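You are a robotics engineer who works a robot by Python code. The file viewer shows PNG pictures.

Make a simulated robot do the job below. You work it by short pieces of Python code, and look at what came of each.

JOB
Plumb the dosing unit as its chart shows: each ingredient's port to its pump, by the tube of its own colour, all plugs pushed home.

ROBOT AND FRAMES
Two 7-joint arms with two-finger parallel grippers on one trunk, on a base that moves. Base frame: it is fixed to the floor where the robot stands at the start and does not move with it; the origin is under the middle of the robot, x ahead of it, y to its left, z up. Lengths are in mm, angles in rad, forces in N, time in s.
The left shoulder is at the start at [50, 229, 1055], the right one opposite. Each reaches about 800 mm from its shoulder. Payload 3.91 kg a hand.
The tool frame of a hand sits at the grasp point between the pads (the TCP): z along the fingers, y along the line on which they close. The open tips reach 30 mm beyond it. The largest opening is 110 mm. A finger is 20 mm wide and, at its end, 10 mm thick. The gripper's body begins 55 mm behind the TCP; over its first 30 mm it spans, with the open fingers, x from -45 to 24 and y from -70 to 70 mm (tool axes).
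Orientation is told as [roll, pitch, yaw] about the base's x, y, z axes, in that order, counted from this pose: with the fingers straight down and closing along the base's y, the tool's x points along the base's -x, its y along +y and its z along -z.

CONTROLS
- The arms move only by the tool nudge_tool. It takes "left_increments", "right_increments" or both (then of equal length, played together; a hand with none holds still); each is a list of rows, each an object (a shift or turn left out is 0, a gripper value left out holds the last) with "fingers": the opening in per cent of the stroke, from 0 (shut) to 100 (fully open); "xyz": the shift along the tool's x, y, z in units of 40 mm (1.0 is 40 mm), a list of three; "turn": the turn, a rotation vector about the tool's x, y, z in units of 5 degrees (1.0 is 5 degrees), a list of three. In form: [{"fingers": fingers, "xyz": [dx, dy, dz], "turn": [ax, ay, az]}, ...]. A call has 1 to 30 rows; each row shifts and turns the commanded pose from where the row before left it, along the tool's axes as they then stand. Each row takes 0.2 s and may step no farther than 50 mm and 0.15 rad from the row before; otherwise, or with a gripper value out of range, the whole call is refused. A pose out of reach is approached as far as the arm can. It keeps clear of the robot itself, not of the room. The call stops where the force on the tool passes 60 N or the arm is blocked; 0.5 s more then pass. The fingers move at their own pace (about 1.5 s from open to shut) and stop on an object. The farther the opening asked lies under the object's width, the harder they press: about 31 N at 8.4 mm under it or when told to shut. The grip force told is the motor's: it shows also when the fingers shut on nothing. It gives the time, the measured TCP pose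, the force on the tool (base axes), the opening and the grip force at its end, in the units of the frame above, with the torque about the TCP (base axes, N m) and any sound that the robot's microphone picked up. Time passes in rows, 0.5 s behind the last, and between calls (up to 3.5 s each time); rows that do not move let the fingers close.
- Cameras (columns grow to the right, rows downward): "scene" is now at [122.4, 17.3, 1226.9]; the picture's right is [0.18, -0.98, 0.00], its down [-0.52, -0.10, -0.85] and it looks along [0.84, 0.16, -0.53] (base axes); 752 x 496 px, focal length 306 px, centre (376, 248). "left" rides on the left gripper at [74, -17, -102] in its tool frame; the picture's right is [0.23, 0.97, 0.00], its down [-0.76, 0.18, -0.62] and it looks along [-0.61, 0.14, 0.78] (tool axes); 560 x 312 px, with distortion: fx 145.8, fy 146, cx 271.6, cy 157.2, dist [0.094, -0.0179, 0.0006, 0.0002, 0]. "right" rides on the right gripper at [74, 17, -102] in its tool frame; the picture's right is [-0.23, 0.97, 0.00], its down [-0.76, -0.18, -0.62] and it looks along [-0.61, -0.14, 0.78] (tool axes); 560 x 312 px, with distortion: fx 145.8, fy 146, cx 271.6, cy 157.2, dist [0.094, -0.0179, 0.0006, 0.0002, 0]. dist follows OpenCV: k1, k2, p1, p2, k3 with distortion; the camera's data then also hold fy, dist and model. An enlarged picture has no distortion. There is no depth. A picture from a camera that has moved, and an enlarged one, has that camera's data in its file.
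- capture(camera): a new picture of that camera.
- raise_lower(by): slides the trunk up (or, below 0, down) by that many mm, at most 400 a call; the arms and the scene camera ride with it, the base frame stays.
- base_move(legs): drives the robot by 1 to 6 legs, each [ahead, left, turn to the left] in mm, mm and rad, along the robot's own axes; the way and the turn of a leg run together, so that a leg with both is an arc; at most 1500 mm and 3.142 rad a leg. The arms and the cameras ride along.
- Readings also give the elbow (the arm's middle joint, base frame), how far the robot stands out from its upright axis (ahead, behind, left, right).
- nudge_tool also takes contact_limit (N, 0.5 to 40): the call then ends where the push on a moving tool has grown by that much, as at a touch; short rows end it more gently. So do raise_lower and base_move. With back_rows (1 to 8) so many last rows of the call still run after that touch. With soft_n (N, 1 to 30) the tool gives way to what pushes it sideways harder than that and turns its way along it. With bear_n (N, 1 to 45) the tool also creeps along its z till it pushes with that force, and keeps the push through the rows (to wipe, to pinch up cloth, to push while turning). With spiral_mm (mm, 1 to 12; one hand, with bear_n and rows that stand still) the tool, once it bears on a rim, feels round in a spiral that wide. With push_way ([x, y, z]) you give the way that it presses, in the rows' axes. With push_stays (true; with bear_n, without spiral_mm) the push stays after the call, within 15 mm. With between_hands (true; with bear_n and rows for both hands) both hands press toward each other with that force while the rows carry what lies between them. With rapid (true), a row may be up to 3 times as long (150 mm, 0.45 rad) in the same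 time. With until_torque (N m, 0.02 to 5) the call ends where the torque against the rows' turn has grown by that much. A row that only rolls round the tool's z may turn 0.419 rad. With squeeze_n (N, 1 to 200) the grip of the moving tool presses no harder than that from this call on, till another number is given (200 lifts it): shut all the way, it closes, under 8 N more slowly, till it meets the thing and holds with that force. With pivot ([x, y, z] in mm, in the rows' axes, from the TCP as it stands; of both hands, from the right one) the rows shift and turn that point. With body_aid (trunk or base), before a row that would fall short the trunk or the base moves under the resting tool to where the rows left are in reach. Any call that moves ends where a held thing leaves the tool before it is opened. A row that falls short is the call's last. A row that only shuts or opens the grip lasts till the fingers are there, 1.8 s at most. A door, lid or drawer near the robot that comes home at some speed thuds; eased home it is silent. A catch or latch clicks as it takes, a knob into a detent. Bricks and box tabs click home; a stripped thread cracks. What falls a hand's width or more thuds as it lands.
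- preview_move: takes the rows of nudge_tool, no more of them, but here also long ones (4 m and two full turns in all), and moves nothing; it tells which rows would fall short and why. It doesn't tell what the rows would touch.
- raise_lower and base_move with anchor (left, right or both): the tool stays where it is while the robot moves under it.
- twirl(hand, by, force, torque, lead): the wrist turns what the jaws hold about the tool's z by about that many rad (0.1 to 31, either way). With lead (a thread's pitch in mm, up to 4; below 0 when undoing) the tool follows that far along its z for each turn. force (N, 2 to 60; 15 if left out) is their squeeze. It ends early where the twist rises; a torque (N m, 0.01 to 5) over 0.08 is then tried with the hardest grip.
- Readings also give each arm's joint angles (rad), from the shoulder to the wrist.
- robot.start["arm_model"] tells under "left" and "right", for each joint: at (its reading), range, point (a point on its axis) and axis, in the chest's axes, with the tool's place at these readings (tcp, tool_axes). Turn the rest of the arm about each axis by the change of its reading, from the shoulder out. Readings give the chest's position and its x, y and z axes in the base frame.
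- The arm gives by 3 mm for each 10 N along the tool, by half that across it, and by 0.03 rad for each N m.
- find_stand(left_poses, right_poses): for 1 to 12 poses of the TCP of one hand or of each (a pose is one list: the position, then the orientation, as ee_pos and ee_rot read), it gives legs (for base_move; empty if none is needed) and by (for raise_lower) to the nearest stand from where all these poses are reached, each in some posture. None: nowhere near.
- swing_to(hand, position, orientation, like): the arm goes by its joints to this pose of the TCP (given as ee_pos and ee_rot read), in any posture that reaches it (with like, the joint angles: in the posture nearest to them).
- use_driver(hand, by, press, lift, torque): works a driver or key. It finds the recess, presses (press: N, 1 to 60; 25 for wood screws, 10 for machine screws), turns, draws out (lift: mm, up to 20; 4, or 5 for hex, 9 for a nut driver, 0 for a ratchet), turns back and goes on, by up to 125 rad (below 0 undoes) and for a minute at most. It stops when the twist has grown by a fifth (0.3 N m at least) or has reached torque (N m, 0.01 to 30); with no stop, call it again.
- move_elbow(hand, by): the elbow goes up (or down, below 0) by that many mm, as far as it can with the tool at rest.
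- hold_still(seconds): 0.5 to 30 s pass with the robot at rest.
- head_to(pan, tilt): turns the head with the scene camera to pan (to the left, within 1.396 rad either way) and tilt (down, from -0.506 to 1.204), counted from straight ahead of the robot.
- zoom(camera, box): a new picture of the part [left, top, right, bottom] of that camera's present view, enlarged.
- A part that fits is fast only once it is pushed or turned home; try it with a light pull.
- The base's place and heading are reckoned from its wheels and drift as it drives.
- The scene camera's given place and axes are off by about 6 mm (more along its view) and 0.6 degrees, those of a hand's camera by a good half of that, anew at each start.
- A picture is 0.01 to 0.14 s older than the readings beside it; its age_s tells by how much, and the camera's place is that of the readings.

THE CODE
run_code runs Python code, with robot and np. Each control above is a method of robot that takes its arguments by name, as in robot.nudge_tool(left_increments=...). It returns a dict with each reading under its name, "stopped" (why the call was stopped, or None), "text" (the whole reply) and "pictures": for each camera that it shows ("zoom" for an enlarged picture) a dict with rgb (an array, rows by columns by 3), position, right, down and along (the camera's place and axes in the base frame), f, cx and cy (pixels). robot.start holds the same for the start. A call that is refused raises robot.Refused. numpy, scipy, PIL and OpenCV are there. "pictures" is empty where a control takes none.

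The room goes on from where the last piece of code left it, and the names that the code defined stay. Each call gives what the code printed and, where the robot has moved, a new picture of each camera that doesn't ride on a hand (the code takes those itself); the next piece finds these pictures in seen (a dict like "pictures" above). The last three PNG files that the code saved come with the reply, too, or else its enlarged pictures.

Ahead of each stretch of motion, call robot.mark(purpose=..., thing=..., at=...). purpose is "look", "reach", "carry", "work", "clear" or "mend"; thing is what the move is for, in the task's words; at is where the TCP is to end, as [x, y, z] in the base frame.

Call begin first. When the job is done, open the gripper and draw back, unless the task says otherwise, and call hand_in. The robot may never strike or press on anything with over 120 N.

Request:
begin()

```text
The code runs in /workdir/runs/start0.
time_s: 0.0
left_ee_pos: [448.4, 218.1, 1069.6]
left_ee_rot: [0.0, 0.0, 0.002]
left_wrist_force: [-0.3, -0.6, -1.1]
left_wrist_torque: [0.04, -0.01, -0.01]
left_finger_gap: 110.1
left_grasp_force: 0.0
left_joint angles: [2.009, 0.773, -1.52, 1.623, -1.225, 1.901, -2.224]
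left_elbow: [263.2, 431.9, 1156.9]
right_ee_pos: [320.7, -145.8, 1015.3]
right_ee_rot: [0.0, 0.002, 0.0]
right_wrist_force: [-0.1, 0.7, -0.1]
right_wrist_torque: [0.01, -0.03, 0.02]
right_finger_gap: 109.7
right_grasp_force: 0.1
right_joint angles: [1.597, 0.695, -1.031, 2.168, -1.218, 2.011, -1.583]
right_elbow: [299.1, -415.7, 1070.5]
trunk travel left (down, up): [-275.0, 228.0]
robot x, y, heading: [-1.3, 2.4, -0.0]
stands out: [497.0, 295.0, 495.0, 484.0]
chest position: [-0.7, 0.2, 1055.7]
chest axes: [[1.0, 0.0, 0.0], [0.0, 1.0, 0.0], [0.0, 0.0, 1.0]]
head pan, tilt: [0.183, 0.555]
at 0 s; pictures: scene
```

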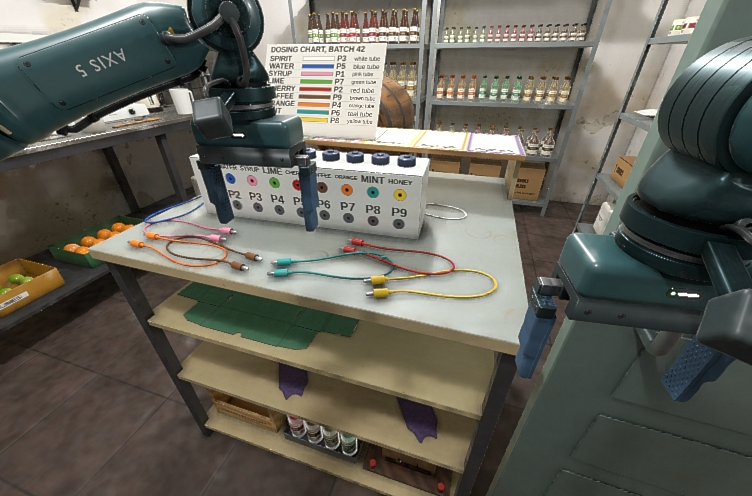

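```python
print(robot.start.keys())
print(robot.start['arm_model'])
p=robot.start['pictures']['scene']
print({k:v for k,v in p.items() if k!='rgb'})
z1=robot.zoom(camera='scene',box=[250,35,400,145])
z2=robot.zoom(camera='scene',box=[180,135,440,255])
z3=robot.zoom(camera='scene',box=[90,180,300,290])
```

```text
dict_keys(['stopped', 'text', 'time_s', 'left_ee_pos', 'left_ee_rot', 'left_wrist_force', 'left_wrist_torque', 'left_finger_gap', 'left_grasp_force', 'left_joint angles', 'left_elbow', 'right_ee_pos', 'right_ee_rot', 'right_wrist_force', 'right_wrist_torque', 'right_finger_gap', 'right_grasp_force', 'right_joint angles', 'right_elbow', 'trunk travel left (down, up)', 'robot x, y, heading', 'stands out', 'chest position', 'chest axes', 'head pan, tilt', 'pictures', 'arm_model'])
{'left': {'at': [2.00818, 0.77248, -1.52036, 1.62316, -1.22505, 1.90119, -2.22337], 'range': [[-1.15192, 2.96706], [-0.40143, 2.56563], [-2.56563, 2.56563], [0.03491, 2.51327], [-2.86234, 2.86234], [-2.00713, 2.00713], [-3.00197, 3.00197]], 'point': [[50.0, 164.6, 0.0], [50.0, 229.0, 0.0], [110.3, 293.9, 28.2], [263.3, 431.1, 100.9], [332.1, 372.2, 138.4], [449.5, 219.0, 204.7], [449.5, 219.0, 149.7]], 'axis': [[0.0, -1.0, 0.0], [-0.4236, 0.0, 0.9059], [-0.6487, -0.6979, -0.3034], [0.4549, -0.0361, -0.8898], [-0.5753, 0.7508, -0.3246], [0.7937, 0.6083, 0.0003], [-0.0004, 0.0, 1.0]], 'slides': [False, False, False, False, False, False, False], 'tcp': [449.6, 219.0, 14.7], 'tool_axes': [[-1.0, -0.0014, -0.0004], [-0.0014, 1.0, 0.0], [0.0004, 0.0, -1.0]]}, 'right': {'at': [1.5968, 0.69412, -1.03149, 2.16787, -1.21737, 2.00992, -1.58266], 'range': [[-1.15192, 2.96706], [-0.40143, 2.56563], [-2.56563, 2.56563], [0.03491, 2.51327], [-2.86234, 2.86234], [-2.00713, 2.00713], [-3.00197, 3.00197]],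 'point': [[50.0, -164.6, 0.0], [50.0, -229.0, 0.0], [121.5, -288.5, 1.9], [298.9, -414.1, 16.7], [318.7, -330.4, 63.8], [320.8, -145.8, 150.6], [320.8, -145.8, 95.6]], 'axis': [[0.0, -1.0, 0.0], [0.026, 0.0, -0.9997], [0.7684, -0.6397, 0.02], [-0.3507, -0.3948, 0.8492], [0.0107, 0.9051, 0.4252], [-0.9999, 0.0118, 0.0], [0.0, 0.0, -1.0]], 'slides': [False, False, False, False, False, False, False], 'tcp': [320.8, -145.8, -39.4], 'tool_axes': [[-1.0, 0.0, 0.0], [0.0, 1.0, 0.0], [0.0, 0.0, -1.0]]}}
{'position': array([ 122.4,   17.3, 1226.9]), 'right': array([ 0.183 , -0.9831,  0.    ]), 'down': array([-0.5187, -0.0966, -0.8495]), 'along': array([ 0.8351,  0.1555, -0.5276]), 'f': 306.0, 'cx': 376.0, 'cy': 248.0, 'age_s': 0.085}
at 0 s; pictures: 002_zoom.png, 003_zoom.png, 004_zoom.png
```

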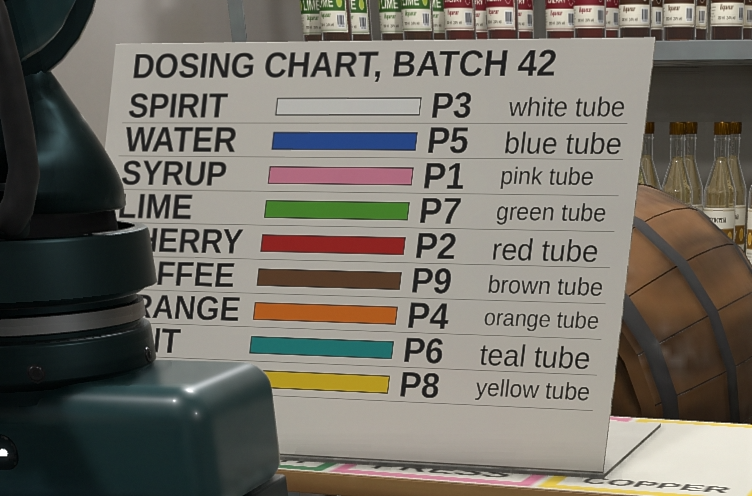

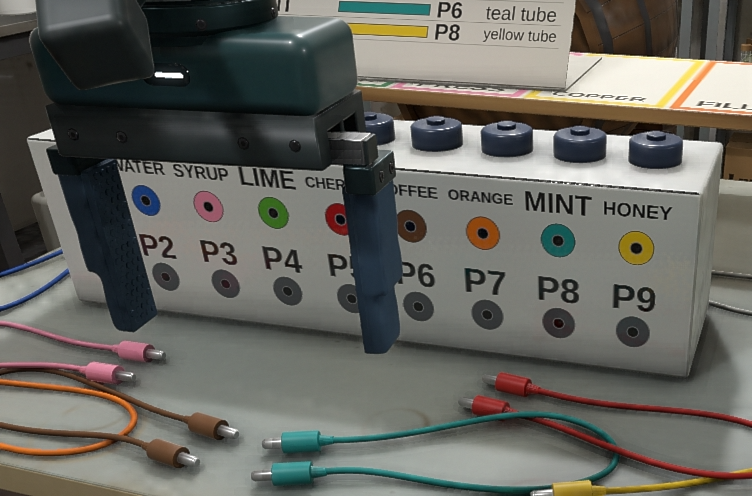

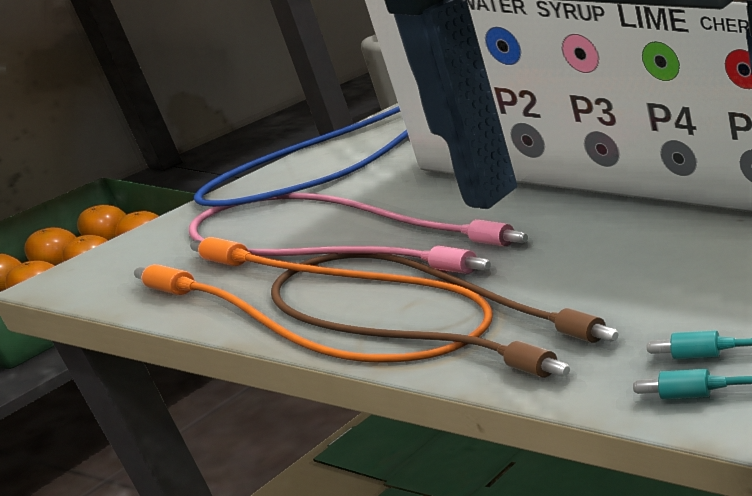

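```python
from PIL import Image
z4=robot.zoom(camera='scene',box=[330,170,530,310])
cl=robot.capture(camera='left'); cr=robot.capture(camera='right')
Image.fromarray(z4['pictures']['zoom']['rgb']).save('a.png')
Image.fromarray(cl['pictures']['left']['rgb']).resize((1120,624),Image.LANCZOS).save('b.png')
Image.fromarray(cr['pictures']['right']['rgb']).resize((1120,624),Image.LANCZOS).save('c.png')
print({k:v for k,v in cl['pictures']['left'].items() if k!='rgb'})
print({k:v for k,v in z4['pictures']['zoom'].items() if k!='rgb'})
print(z4['text'])
```

```text
{'position': array([ 376.4,  201.1, 1171.5]), 'right': array([-0.2297,  0.9732, -0.0011]), 'down': array([0.7609, 0.1803, 0.6233]), 'along': array([ 0.6069,  0.1423, -0.7819]), 'f': 145.8, 'cx': 271.6, 'cy': 157.2, 'fy': 146.0, 'dist': array([ 0.094 , -0.0179,  0.0006,  0.0002,  0.    ]), 'model': 'radial', 'age_s': 0.101}
{'position': array([ 122.4,   17.3, 1226.9]), 'right': array([ 0.183 , -0.9831,  0.    ]), 'down': array([-0.5187, -0.0966, -0.8495]), 'along': array([ 0.8351,  0.1555, -0.5276]), 'f': 1084.2, 'cx': 184.7, 'cy': 276.3, 'age_s': 0.085}
3.54 times; it has an f, cx and cy of its own
at 0 s; pictures: a.png, b.png, c.png
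```

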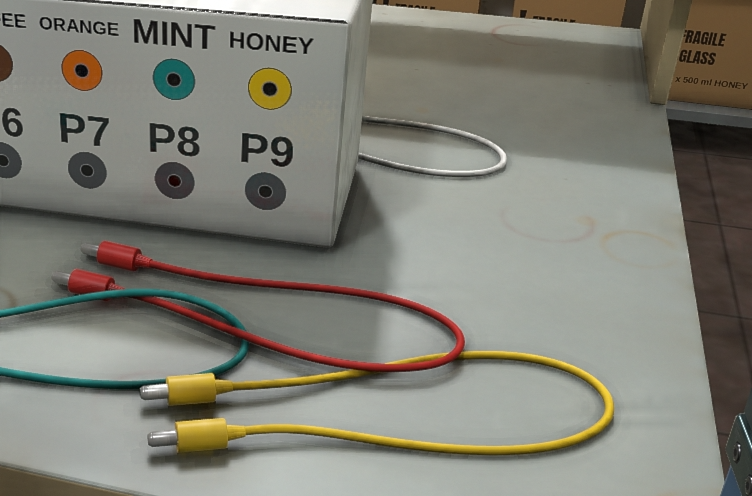

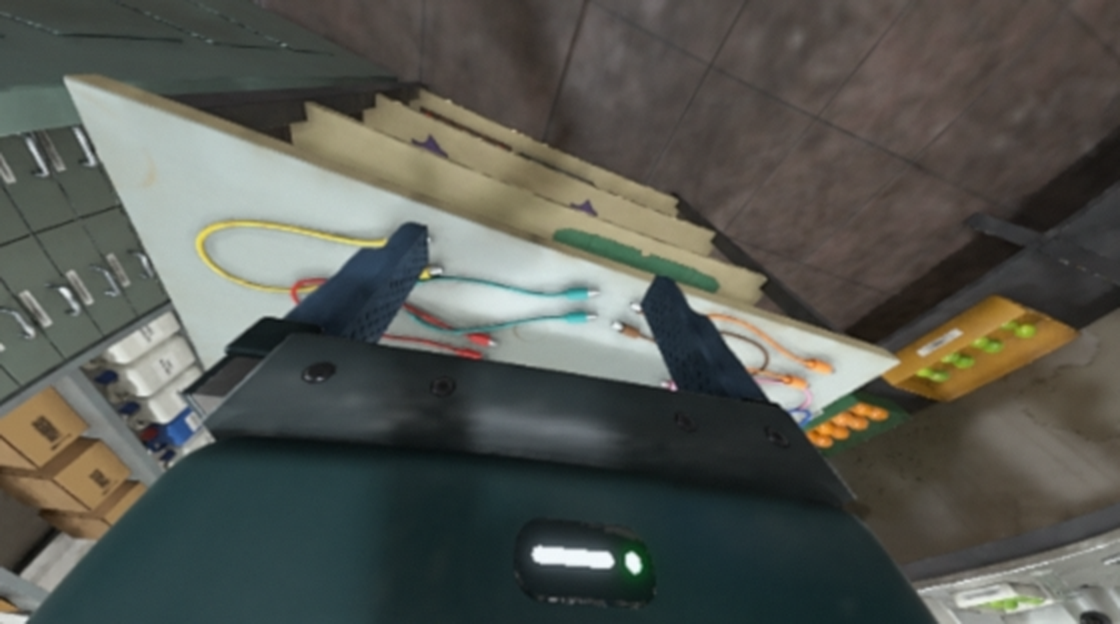

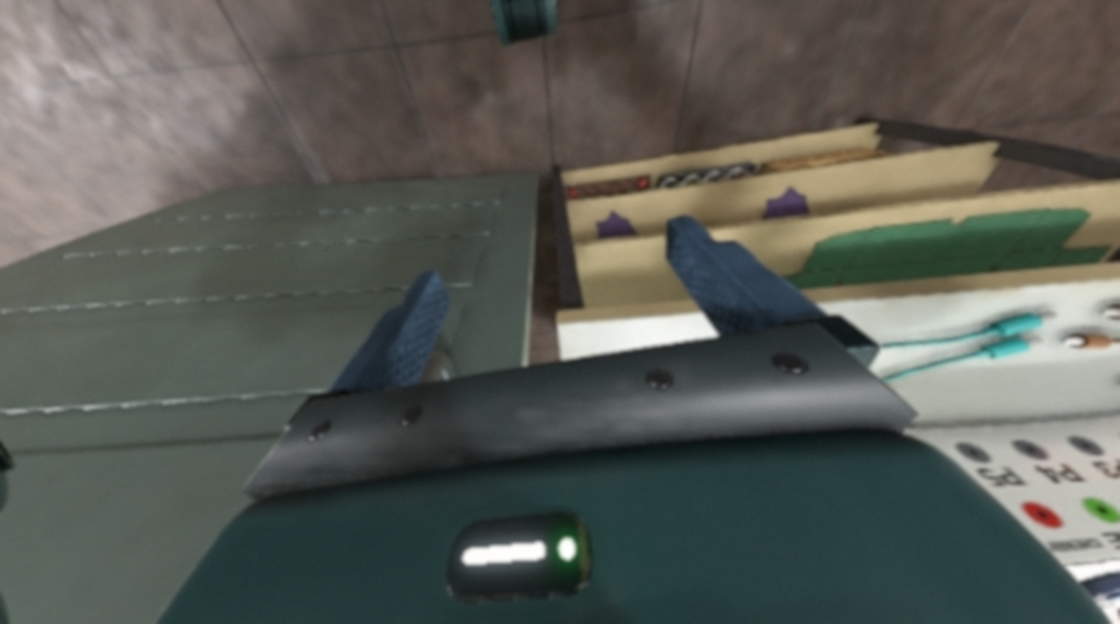

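```python
import cv2
from scipy.spatial.transform import Rotation as Rot
np.set_printoptions(precision=2,suppress=True,linewidth=150)
def ray(p,u,v):
    if 'dist' in p and p.get('dist') is not None:
        K=np.array([[p['f'],0,p['cx']],[0,p.get('fy',p['f']),p['cy']],[0,0,1.]])
        xy=cv2.undistortPointsIter(np.array([[[u,v]]],float),K,np.array(p['dist'],float),None,None,(cv2.TERM_CRITERIA_COUNT|cv2.TERM_CRITERIA_EPS,100,1e-9))[0,0]
    else:
        xy=[(u-p['cx'])/p['f'],(v-p['cy'])/p['f']]
    d=np.array(p['along'])+xy[0]*np.array(p['right'])+xy[1]*np.array(p['down'])
    return np.array(p['position'],float),d/np.linalg.norm(d)
def proj(p,X):
    X=np.atleast_2d(np.array(X,float))-p['position']
    c=np.stack([X@p['right'],X@p['down'],X@p['along']],1)
    if 'dist' in p and p.get('dist') is not None:
        K=np.array([[p['f'],0,p['cx']],[0,p.get('fy',p['f']),p['cy']],[0,0,1.]])
        return cv2.projectPoints(c,np.zeros(3),np.zeros(3),K,np.array(p['dist'],float))[0][:,0].squeeze()
    return np.stack([p['cx']+p['f']*c[:,0]/c[:,2],p['cy']+p['f']*c[:,1]/c[:,2]],1).squeeze()
def tri(*obs):
    A=np.zeros((3,3));b=np.zeros(3);rs=[]
    for p,u,v in obs:
        o,d=ray(p,u,v);M=np.eye(3)-np.outer(d,d);A+=M;b+=M@o;rs.append((o,M))
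    X=np.linalg.solve(A,b)
    return X,[round(float(np.linalg.norm(M@(X-o))),1) for o,M in rs]
def onz(p,u,v,z):
    o,d=ray(p,u,v);return o+d*(z-o[2])/d[2]
def onplane(p,u,v,P,n):
    o,d=ray(p,u,v);return o+d*((P-o)@n)/(d@n)
S0=robot.start['pictures']['scene'];L0=cl['pictures']['left'];R0=cr['pictures']['right']
Z2=z2['pictures']['zoom'];Z3=z3['pictures']['zoom'];Z4=z4['pictures']['zoom']
print('FR corner',tri((S0,518,345),(L0,32.5,38),(R0,279,161)))
print('FL corner',tri((S0,88,250),(L0,449,180)))
print('teal near',tri((Z2,292,473),(L0,289.5,147),(R0,509,162.5)))
print('teal far',tri((Z2,301,441),(L0,288,158.7),(R0,504,174)))
print('orange',tri((Z3,168,280),(L0,409,183)))
print('cherry',tri((Z2,340,219),(R0,521,257.5)))
print('lime',tri((Z2,273,212),(R0,550.5,255)))
print('P5',tri((Z2,351,298),(R0,486.5,226)))
print('P4',tri((Z2,287,291),(R0,514.5,224.5)))
print('P3',tri((Z2,226,284),(R0,543,222.5)))
```

```text
FR corner (array([ 473.47, -152.57,  853.59]), [14.8, 6.6, 11.9])
FL corner (array([589.29, 782.1 , 849.51]), [0.1, 0.1])
teal near (array([569.24, 293.8 , 863.95]), [1.4, 2.6, 3.7])
teal far (array([602.99, 301.31, 866.95]), [0.6, 3.9, 4.6])
orange (array([618.99, 674.37, 860.13]), [0.0, 0.0])
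cherry (array([772.99, 328.8 , 968.73]), [1.8, 1.8])
lime (array([776.79, 389.85, 969.02]), [2.1, 2.1])
P5 (array([771.97, 328.76, 896.88]), [2.7, 2.7])
P4 (array([776.33, 390.07, 896.53]), [2.5, 2.5])
P3 (array([774.05, 446.26, 899.56]), [2.6, 2.6])
at 0 s; pictures: none, as the robot has not moved
```

```python
zt=855
for n,(u,v) in dict(FR=(518,343),FL=(88,248),BR=(510,181),boxFR=(418,239.5),boxFL=(207,211)).items(): print(n,onz(S0,u,v,zt))
print('boxFR',onz(Z4,333,246,zt),'boxFL',onz(Z3,420,169,zt), 'table BR',onz(Z4,668,106,zt),onz(Z4,640,30,zt))
def planview(p,z,x0,x1,y0,y1,s=1.0):
    xs=np.arange(x1,x0,-1/s);ys=np.arange(y1,y0,-1/s)
    X,Y=np.meshgrid(xs,ys,indexing='ij')
    uv=proj(p,np.stack([X.ravel(),Y.ravel(),np.full(X.size,z)],1)).reshape(X.shape+(2,)).astype(np.float32)
    im=cv2.remap(p['rgb'],uv[...,0],uv[...,1],cv2.INTER_CUBIC)
    im=np.ascontiguousarray(im)
    for x in range(int(np.ceil(x0/100)*100),int(x1),100):
        r=int((x1-x)*s);cv2.line(im,(0,r),(12,r),(255,0,0),1);cv2.putText(im,str(x),(14,r+4),0,0.4,(255,0,0),1)
    for y in range(int(np.ceil(y0/100)*100),int(y1),100):
        c=int((y1-y)*s);cv2.line(im,(c,0),(c,12),(255,0,0),1);cv2.putText(im,str(y),(c-12,24),0,0.4,(255,0,0),1)
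    return im
Image.fromarray(planview(S0,zt+3,400,1400,-300,900)).save('a.png')
z5=robot.zoom(camera='scene',box=[380,100,560,230]); Image.fromarray(z5['pictures']['zoom']['rgb']).save('b.png')
z6=robot.zoom(camera='scene',box=[110,110,260,230]); Image.fromarray(z6['pictures']['zoom']['rgb']).save('c.png')
```

```text
FR [ 479.1  -138.12  855.  ]
FL [589.65 779.12 855.  ]
BR [1242.47 -259.08  855.  ]
boxFR [767.78  34.45 855.  ]
boxFL [819.8  638.88 855.  ]
boxFR [767.97  34.81 855.  ] boxFL [808.45 629.86 855.  ] table BR [1064.17 -235.15  855.  ] [1266.92 -244.33  855.  ]
at 0 s; pictures: a.png, b.png, c.png
```

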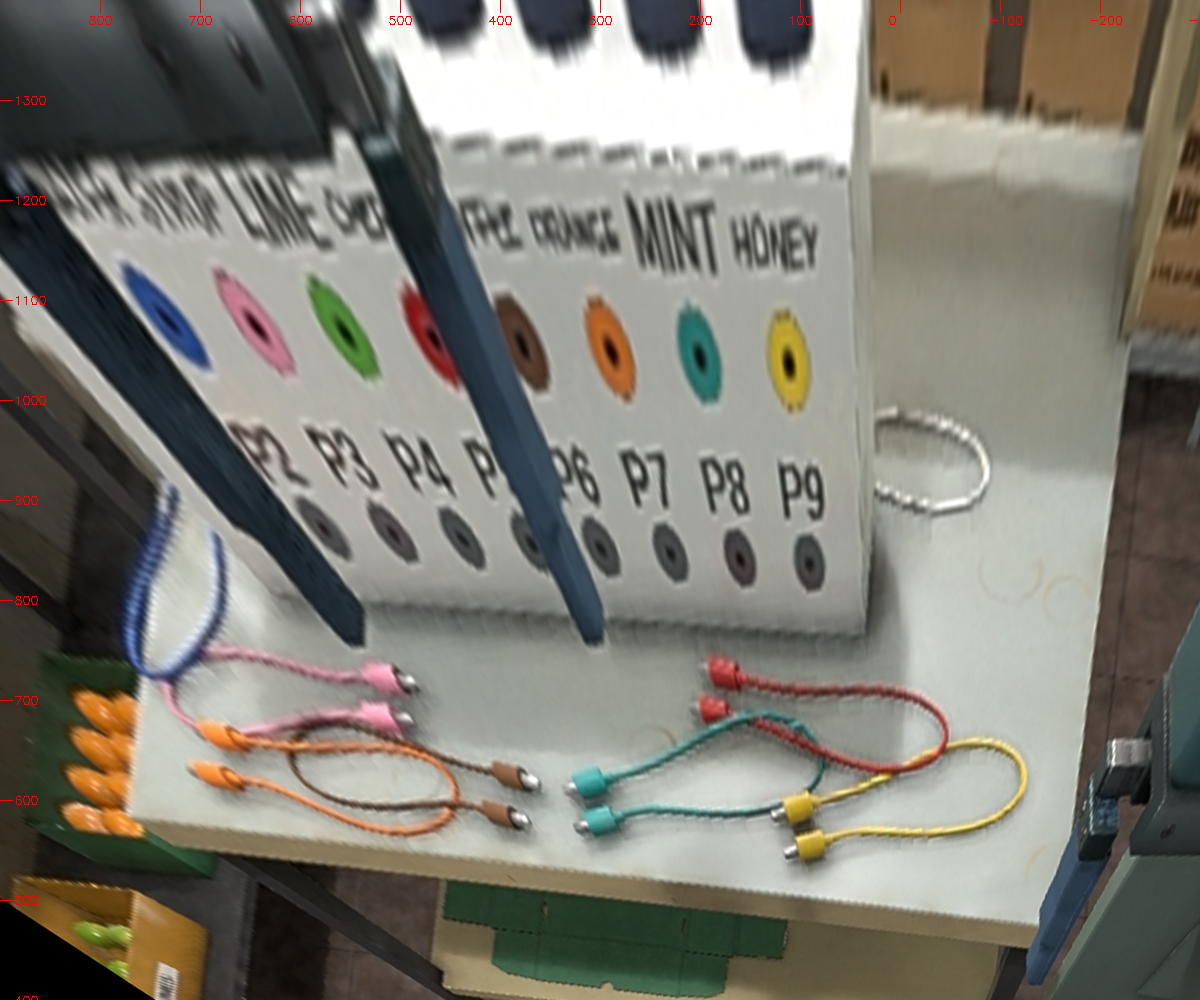

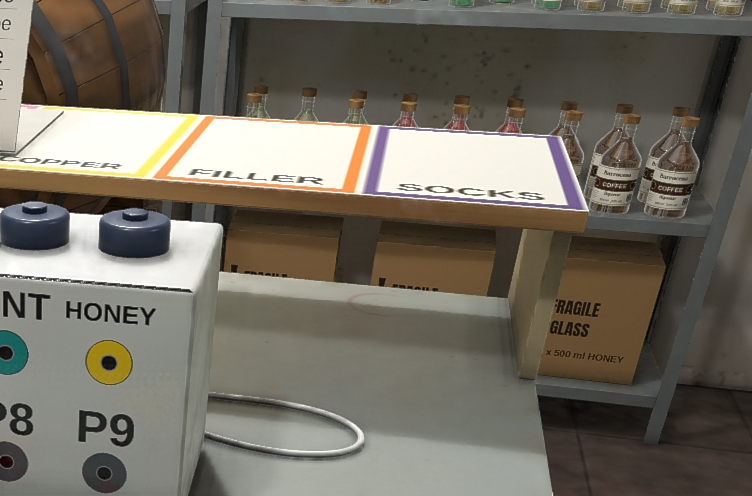

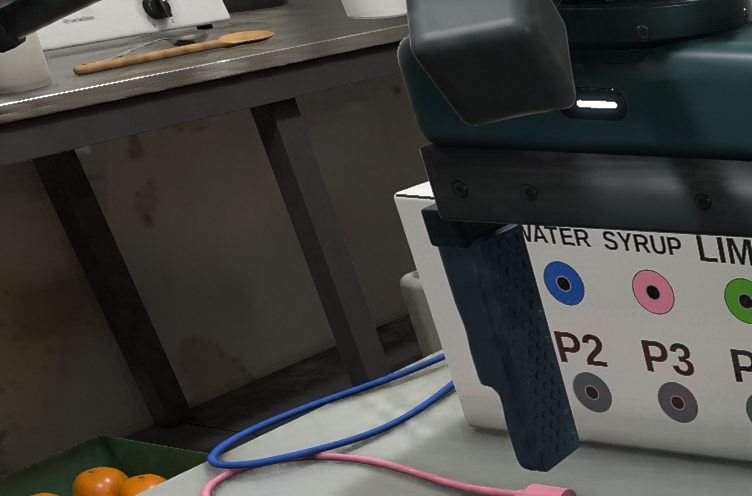

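```python
print('wheel',onz(R0,262,20,80),onz(R0,262,20,0),onz(R0,262,20,150))
za=robot.zoom(camera='scene',box=[340,265,420,310]); Image.fromarray(za['pictures']['zoom']['rgb']).save('a.png')
zb=robot.zoom(camera='scene',box=[185,140,335,240]); Image.fromarray(zb['pictures']['zoom']['rgb']).save('b.png')
zc=robot.zoom(camera='scene',box=[500,220,752,420]); Image.fromarray(zc['pictures']['zoom']['rgb']).save('c.png')
print({k:v for k,v in za['pictures']['zoom'].items() if k!='rgb'})
AM=robot.start['arm_model']
def fk(hand,q,full=False):
    m=AM[hand];R=np.eye(3);t=np.zeros(3);pts=[];axs=[]
    for i in range(7):
        a=np.array(m['axis'][i]);a=a/np.linalg.norm(a);p=np.array(m['point'][i])
        pts.append(R@p+t);axs.append(R@a)
        Ri=Rot.from_rotvec(a*(q[i]-m['at'][i])).as_matrix()
        t=t+R@(p-Ri@p);R=R@Ri
    P=R@np.array(m['tcp'])+t;T=R@np.array(m['tool_axes']).T
    return (P,T,np.array(pts),np.array(axs)) if full else (P,T)
R_0=np.diag([-1.,1,-1])
def rpy2R(r): return Rot.from_euler('xyz',r).as_matrix()@R_0
def R2rpy(R): return Rot.from_matrix(R@R_0.T).as_euler('xyz')
print(fk('left',robot.start['left_joint angles']),fk('right',robot.start['right_joint angles']))
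```

```text
wheel [ 181.22 -163.16   80.  ] [ 176.23 -165.78    0.  ] [ 185.58 -160.87  150.  ]
{'position': array([ 122.4,   17.3, 1226.9]), 'right': array([ 0.18, -0.98,  0.  ]), 'down': array([-0.52, -0.1 , -0.85]), 'along': array([ 0.84,  0.16, -0.53]), 'f': 2876.6, 'cx': 338.4, 'cy': -123.3, 'age_s': 0.085}
(array([449.63, 219.14,  15.15]), array([[-1., -0.,  0.],
       [-0.,  1., -0.],
       [-0., -0., -1.]])) (array([ 320.97, -146.23,  -39.24]), array([[-1.,  0.,  0.],
       [ 0.,  1., -0.],
       [-0., -0., -1.]]))
at 0 s; pictures: a.png, b.png, c.png
```

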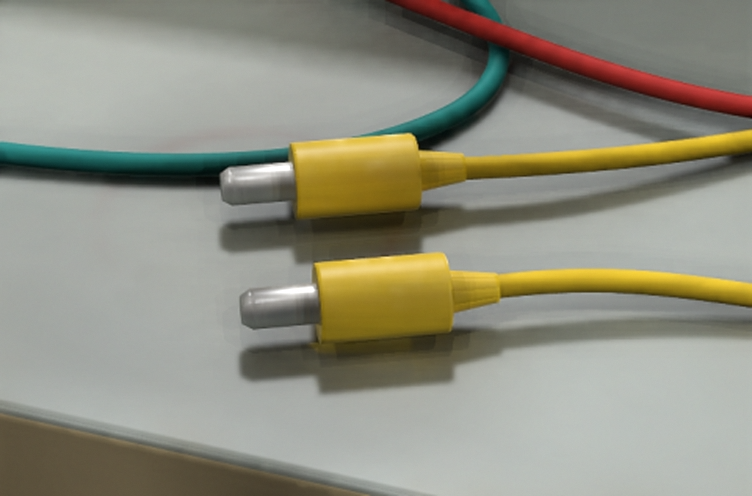

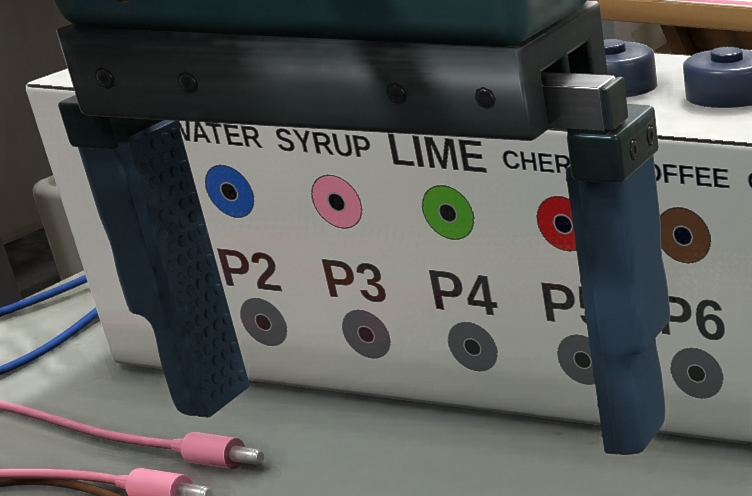

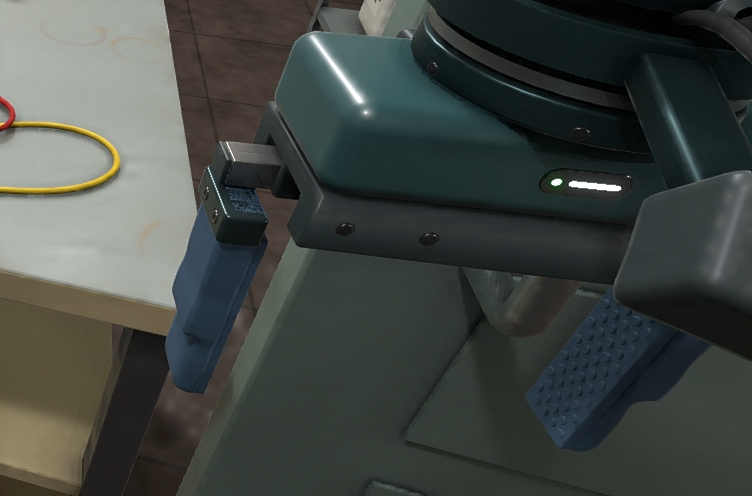

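```python
print('cabinet foot',onz(R0,270,87,0),onz(R0,120,93,0),'table leg',onz(R0,279,84,0))
print('left stuff',onz(L0,485,110,0),onz(L0,500,148,100),onz(S0,60,275,200),onz(S0,0,335,150))
from scipy.optimize import least_squares
def toolR(head,tilt,roll=0.):
    h=np.array([np.cos(head),np.sin(head),0]);U=np.array([0,0,1.])
    z=np.sin(tilt)*h-np.cos(tilt)*U;x=np.cos(tilt)*h+np.sin(tilt)*U
    R=np.stack([x,np.cross(z,x),z],1)
    return Rot.from_rotvec(h*roll).as_matrix()@R
def ik(hand,P,R,q0,w=0.0):
    rg=np.array(AM[hand]['range'])
    def f(q):
        p,T=fk(hand,q)
        return np.r_[(p-P)/100,Rot.from_matrix(T@R.T).as_rotvec()*2,w*(q-q0)]
    q0=np.clip(q0,rg[:,0]+0.03,rg[:,1]-0.03)
    s=least_squares(f,q0,bounds=(rg[:,0]+0.02,rg[:,1]-0.02),max_nfev=60)
    return s.x,np.linalg.norm(s.fun[:6])
for h in ('left','right'):
    P,T,pts,axs=fk(h,AM[h]['at'],True)
    print(h,np.linalg.norm(pts[3]-pts[1]),np.linalg.norm(pts[5]-pts[3]),np.linalg.norm(P-pts[5]))
    for q4 in (0.035,0.3,0.6,1.0,2.0,2.5):
        q=np.array(AM[h]['at']);q[3]=q4;pts=fk(h,q,True)[2];print(q4,np.linalg.norm(pts[5]-pts[1]).round(),end='; ')
    print()
# unit's size
n0=np.array([np.cos(-.067),np.sin(-.067),0]);F0=np.array([768,35,855.])
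print('top FR',onplane(Z2,699,194,F0,n0))
ztop=onplane(Z2,699,194,F0,n0)[2]
print('top BR',onz(Z2,724,142,ztop),'pump',onz(Z2,655,160,ztop))
for u,v in [(636,247),(632,332),(558,240),(146,200),(165,276)]: print(onplane(Z2,u,v,F0,n0))
```

```text
cabinet foot [ 498.98 -198.82    0.  ] [  329.32 -1212.2      0.  ] table leg [ 495.13 -134.1     0.  ]
left stuff [ 476.68 1864.52    0.  ] [ 691.41 2159.41  100.  ] [1145.54 1997.97  200.  ] [ 770.34 1887.96  150.  ]
left 310.68007660614484 300.7179575615663 190.00002631578766
0.035 611.0; 0.3 609.0; 0.6 595.0; 1.0 555.0; 2.0 363.0; 2.5 230.0; 
right 310.6317916762545 300.65546727109427 190.0
0.035 611.0; 0.3 609.0; 0.6 595.0; 1.0 554.0; 2.0 363.0; 2.5 230.0; 
top FR [ 768.2    37.91 1011.19]
top BR [ 911.41   24.5  1011.19] pump [ 847.28   78.5  1011.19]
[771.24  83.29 964.89]
[771.26  83.53 890.43]
[775.46 146.1  964.5 ]
[800.71 522.46 964.99]
[800.76 523.19 892.14]
at 0 s; pictures: none, as the robot has not moved
```

```python
robot.mark(purpose='reach',thing='dosing unit and its tubes',at=[730,555,1190])
r=robot.raise_lower(by=120);print(r['stopped'])
r=robot.base_move(legs=[[90,320,0],[175,45,-0.067]]);print(r['stopped'])
r=robot.head_to(pan=0.0,tilt=0.9);print(r['text'])
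```

```text
None
stopped in leg 2: the robot was blocked (the scanner: something stands in the base's way); the commanded pose is now the measured one
time_s: 12.4
left_ee_pos: [715.9, 560.2, 1190.1]
left_ee_rot: [-0.001, 0.001, -0.052]
left_wrist_force: [0.2, -0.1, 0.8]
left_wrist_torque: [-0.01, -0.01, 0.02]
left_finger_gap: 110.1
left_grasp_force: 0.1
left_joint angles: [2.007, 0.773, -1.518, 1.623, -1.225, 1.902, -2.224]
left_elbow: [541.7, 780.4, 1276.0]
right_ee_pos: [569.9, 203.5, 1136.3]
right_ee_rot: [0.001, 0.0, -0.053]
right_wrist_force: [0.1, -0.1, -0.1]
right_wrist_torque: [-0.02, -0.03, 0.0]
right_finger_gap: 109.7
right_grasp_force: 0.1
right_joint angles: [1.599, 0.695, -1.033, 2.168, -1.216, 2.009, -1.583]
right_elbow: [532.4, -62.5, 1193.1]
trunk travel left (down, up): [-395.0, 108.0]
robot x, y, heading: [257.5, 363.3, -0.048]
stands out: [497.0, 295.0, 495.0, 484.0]
chest position: [256.3, 365.4, 1174.8]
chest axes: [[0.9986, -0.0529, 0.0], [0.0529, 0.9986, 0.0], [0.0, 0.0, 1.0]]
head pan, tilt: [0.0, 0.901]
stops so far: 1
at 12 s; pictures: scene
```

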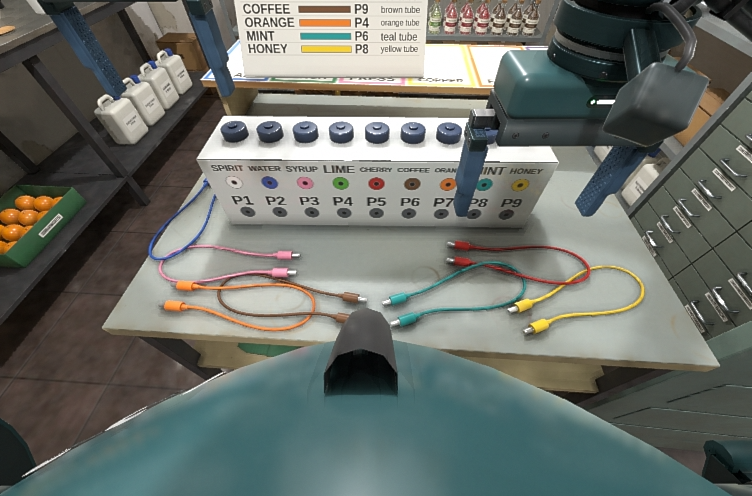

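```python
st=r
S1=seen['scene']
def zoom(box,cam='scene'): return robot.zoom(camera=cam,box=list(box))['pictures']['zoom']
def cap(c): return robot.capture(camera=c)['pictures'][c]
def save(p,name,s=1):
    im=Image.fromarray(p['rgb'] if isinstance(p,dict) else p)
    if s!=1: im=im.resize((int(im.width*s),int(im.height*s)),Image.LANCZOS)
    im.save(name)
ZA=zoom([190,110,380,235]);ZB=zoom([375,110,565,235])
L1=cap('left');R1=cap('right')
save(np.hstack([ZA['rgb'],ZB['rgb']]),'a.png');save(L1,'b.png',2);save(R1,'c.png',2)
print({k:v for k,v in S1.items() if k!='rgb'})
```

```text
{'position': array([ 364.7,  359.4, 1316.5]), 'right': array([-0.05, -1.  ,  0.  ]), 'down': array([-0.78,  0.04, -0.62]), 'along': array([ 0.62, -0.03, -0.78]), 'f': 306.0, 'cx': 376.0, 'cy': 248.0, 'age_s': 0.111}
at 12 s; pictures: a.png, b.png, c.png
```

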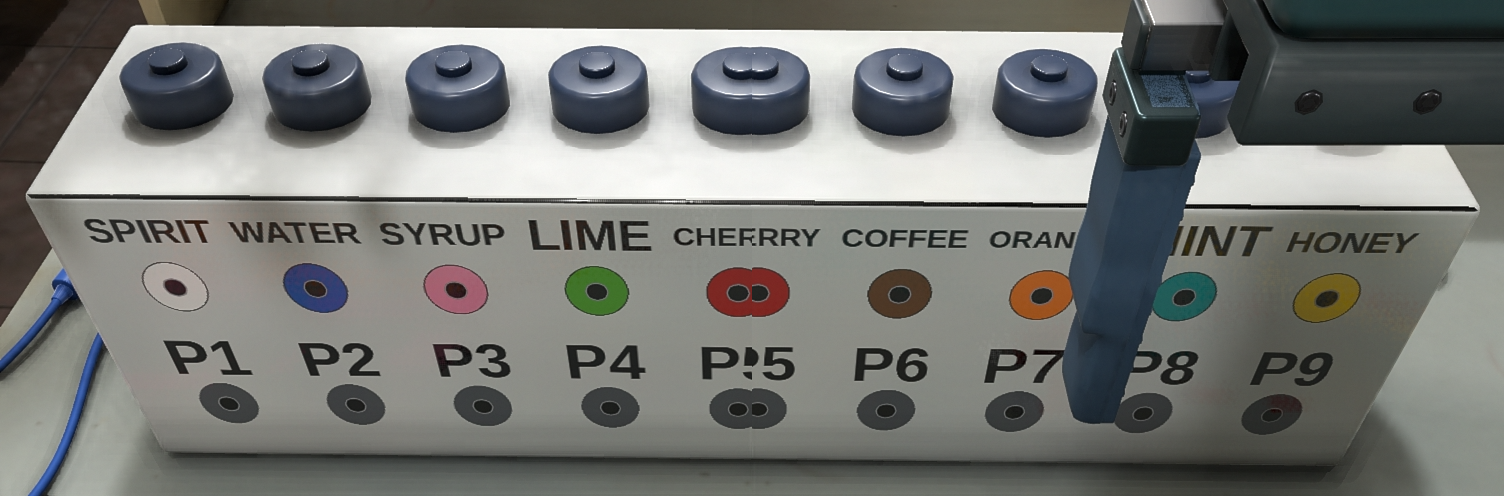

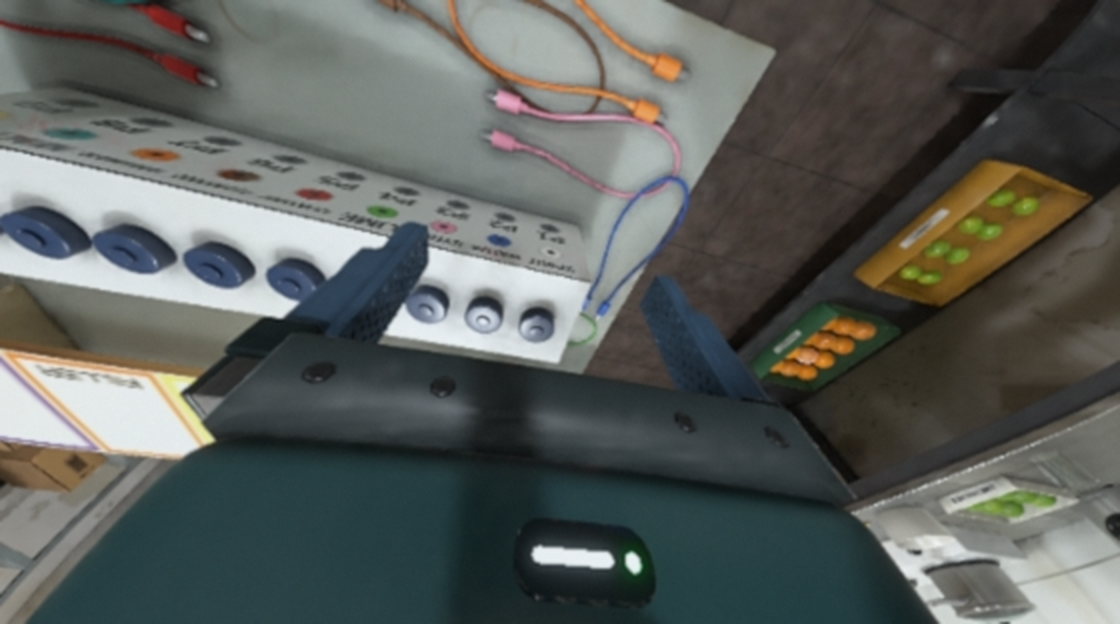

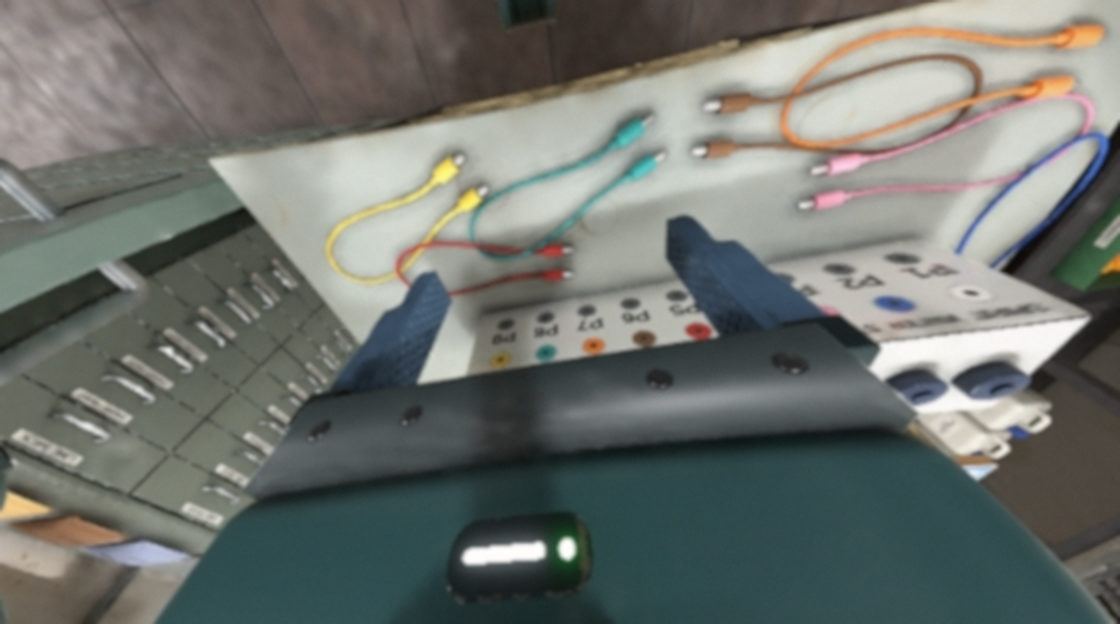

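```python
LA=zoom([200,60,370,190],'left');RA=zoom([220,110,380,200],'right');RB=zoom([380,90,560,210],'right')
save(LA,'a.png');save(RA,'b.png');save(RB,'c.png')
for p in (LA,RA,RB): print({k:v for k,v in p.items() if k!='rgb'},p['rgb'].shape)
```

```text
{'position': array([ 642.3,  545.7, 1291.9]), 'right': array([-0.18,  0.98,  0.  ]), 'down': array([0.77, 0.14, 0.62]), 'along': array([ 0.61,  0.11, -0.78]), 'f': 359.8, 'cx': 249.5, 'cy': 231.3, 'age_s': 0.094} (312, 560, 3)
{'position': array([ 495.6,  224. , 1236.3]), 'right': array([ 0.28,  0.96, -0.  ]), 'down': array([ 0.75, -0.22,  0.62]), 'along': array([ 0.6 , -0.17, -0.78]), 'f': 511.8, 'cx': 187.2, 'cy': 163.5, 'age_s': 0.112} (312, 560, 3)
{'position': array([ 495.6,  224. , 1236.3]), 'right': array([ 0.28,  0.96, -0.  ]), 'down': array([ 0.75, -0.22,  0.62]), 'along': array([ 0.6 , -0.17, -0.78]), 'f': 399.9, 'cx': -209.3, 'cy': 174.3, 'age_s': 0.112} (312, 560, 3)
at 12 s; pictures: a.png, b.png, c.png
```

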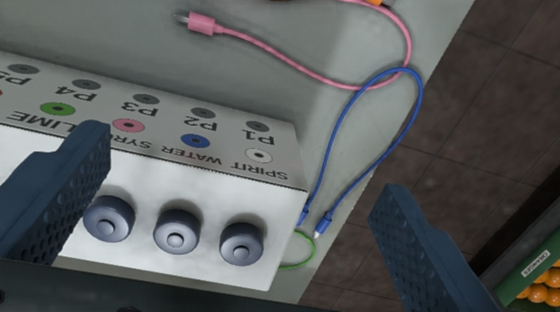

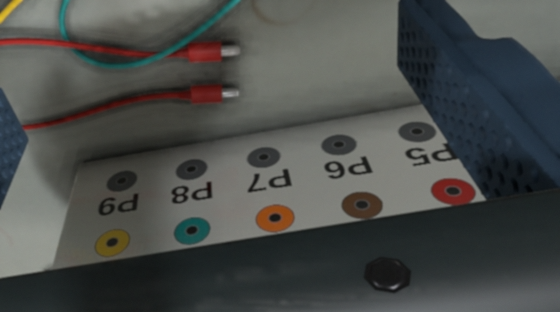

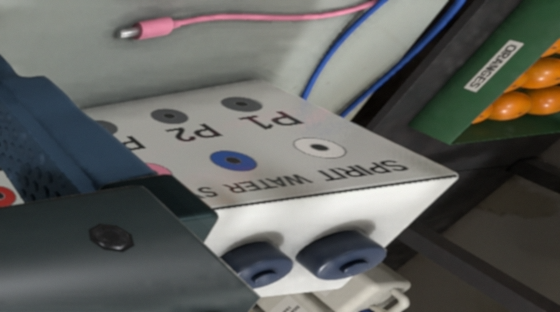

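```python
from scipy.optimize import minimize
from scipy.ndimage import map_coordinates, gaussian_filter
UP=np.array([0,0,1.])
def ringfit(p,u,v,P,n,show=False):
    X=onplane(p,u,v,P,n);e1=np.cross(UP,n);e2=UP
    g=np.arange(-20,20.01,0.2);A,B=np.meshgrid(g,g)
    uv=proj(p,X+A.ravel()[:,None]*e1+B.ravel()[:,None]*e2).reshape(A.shape+(2,)).astype(np.float32)
    im=cv2.remap(p['rgb'],uv[...,0],uv[...,1],cv2.INTER_CUBIC).astype(float).mean(2)
    im=gaussian_filter(im,2)
    th=np.linspace(0,2*np.pi,72,endpoint=False);c,s=np.cos(th),np.sin(th)
    def samp(x,y): return map_coordinates(im,[(y+20)/0.2,(x+20)/0.2],order=1,mode='nearest')
    # radial symmetry about the centre
    rs=np.r_[np.arange(2,7,0.5),np.arange(11,16,0.5)]
    def cost(q):
        V=samp(q[0]+rs[:,None]*c,q[1]+rs[:,None]*s)
        return np.abs(V-np.median(V,1,keepdims=True)).mean()
    best=min(((cost((a,b)),a,b) for a in np.arange(-3,3.1,1) for b in np.arange(-3,3.1,1)))
    q=minimize(cost,best[1:],method='Nelder-Mead',options=dict(xatol=0.01,fatol=1e-3,initial_simplex=np.array(best[1:])+np.array([[0,0],[.5,0],[0,.5]]))).x
    return proj(p,X+q[0]*e1+q[1]*e2)
obs=[] # (camkey, pic, row, col, u, v)
def add(key,p,lst):
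    for row,col,u,v in lst:
        uv=ringfit(p,u,v,F0,n0);obs.append((key,p,row,col,*uv))
        if np.hypot(uv[0]-u,uv[1]-v)>2.5: print('moved',key,row,col,uv,u,v)
add('S1',ZA,[(1,1,175,287),(1,2,315,289),(1,3,456,290),(1,4,597,291),(0,1,229,403),(0,2,355,405),(0,3,482,406),(0,4,610,407)])
add('S1',ZB,[(1,6,899-752,294),(1,8,1184-752,297),(1,9,1327-752,299),(0,6,885-752,410),(0,7,1014-752,411),(0,8,1143-752,413),(0,9,1272-752,414)])
add('L1',LA,[(1,1,258,155),(1,2,195,141),(1,3,128,125),(1,4,57,108),(0,1,257,126),(0,2,202,112),(0,3,145,98),(0,4,86,84)])
add('R1',RA,[(1,9,112,242),(1,8,191,230),(1,7,275,218),(1,6,361,205),(1,5,453,191),(0,9,122,181),(0,8,191,169),(0,7,263,157),(0,6,339,144),(0,5,416,131)])
add('R1',RB,[(1,1,320,148),(1,2,233,160),(0,1,241,104),(0,2,168,116)])
add('S0',Z2,[(1,2,146,200),(1,3,209,206),(1,4,273,212),(1,7,483,233),(1,8,558,240),(1,9,636,247),(0,2,165,276),(0,3,226,284),(0,4,287,291),(0,7,487,314),(0,8,558,323),(0,9,632,332)])
def corr(p,e):
    # e: shift along the camera's right,down,along (mm), turn about them (rad)
    C=np.stack([p['right'],p['down'],p['along']],1)
    u,_,vt=np.linalg.svd(C);C=u@vt
    q=dict(p);q['position']=np.array(p['position'])+C@e[:3]
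    C2=C@Rot.from_rotvec(e[3:]).as_matrix()
    q['right'],q['down'],q['along']=C2.T
    return q
def port(U,row,col):
    x,y,z,yaw,s,g=U
    return np.array([x,y,z])+np.array([-np.sin(yaw),np.cos(yaw),0])*s*(5-col)+UP*g*row
def odo(X,o):
    return Rot.from_rotvec([0,0,o[2]]).apply(X-np.array([257,363,0]))+np.array([257+o[0],363+o[1],0])
sgS=np.array([4,4,6,.007,.007,.007]);sgH=sgS*0.55
def res(x):
    U=x[:6];eS=x[6:12];eL=x[12:18];eR=x[18:24];o=x[24:27];out=[]
    for key,p,row,col,u,v in obs:
        X=port(U,row,col)
        if key=='S0': X=odo(X,o)
        e={'S':eS,'L':eL,'R':eR}[key[0]]
        out+=list((proj(corr(p,e),X)-[u,v])/0.4)
    return np.r_[out,eS/sgS,eL/sgH,eR/sgH,o/[8,8,.01]]
s=least_squares(res,np.r_[786,335,892,-.067,62,73,np.zeros(21)],x_scale='jac')
x=s.x;np.set_printoptions(precision=4,suppress=True)
print(x[:6]);print(x[6:12]);print(x[12:18]);print(x[18:24]);print(x[24:]);print(np.sqrt(np.mean(s.fun[:-21]**2)))
print(np.sqrt(np.diag(np.linalg.inv(s.jac.T@s.jac)))[:12])
```

```text
[782.7941 334.2272 893.4779  -0.0717  62.699   72.7171]
[ 1.7291  1.3522 -2.2893 -0.0008  0.0004  0.002 ]
[ 1.1509 -0.6042  1.9509  0.0003 -0.0006  0.0014]
[ 0.004   2.6415  2.8317 -0.0037 -0.002   0.002 ]
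[-1.5309 -2.4903 -0.0032]
0.2004944786789738
[2.1481 1.6135 3.6246 0.0022 0.5035 0.6227 1.7299 2.0046 2.2067 0.0019 0.0018 0.0017]
at 12 s; pictures: none, as the robot has not moved
```

```python
U=x[:6].copy();E={'scene':x[6:12].copy(),'left':x[12:18].copy(),'right':x[18:24].copy()}
ZC=zoom([435,230,575,345]);ZD=zoom([325,255,445,335]);ZE=zoom([145,225,315,335])
save(ZC,'a.png');save(ZD,'b.png');save(ZE,'c.png')
RC=zoom([200,50,380,150],'right')
```

```text
at 12 s; pictures: a.png, b.png, c.png
```

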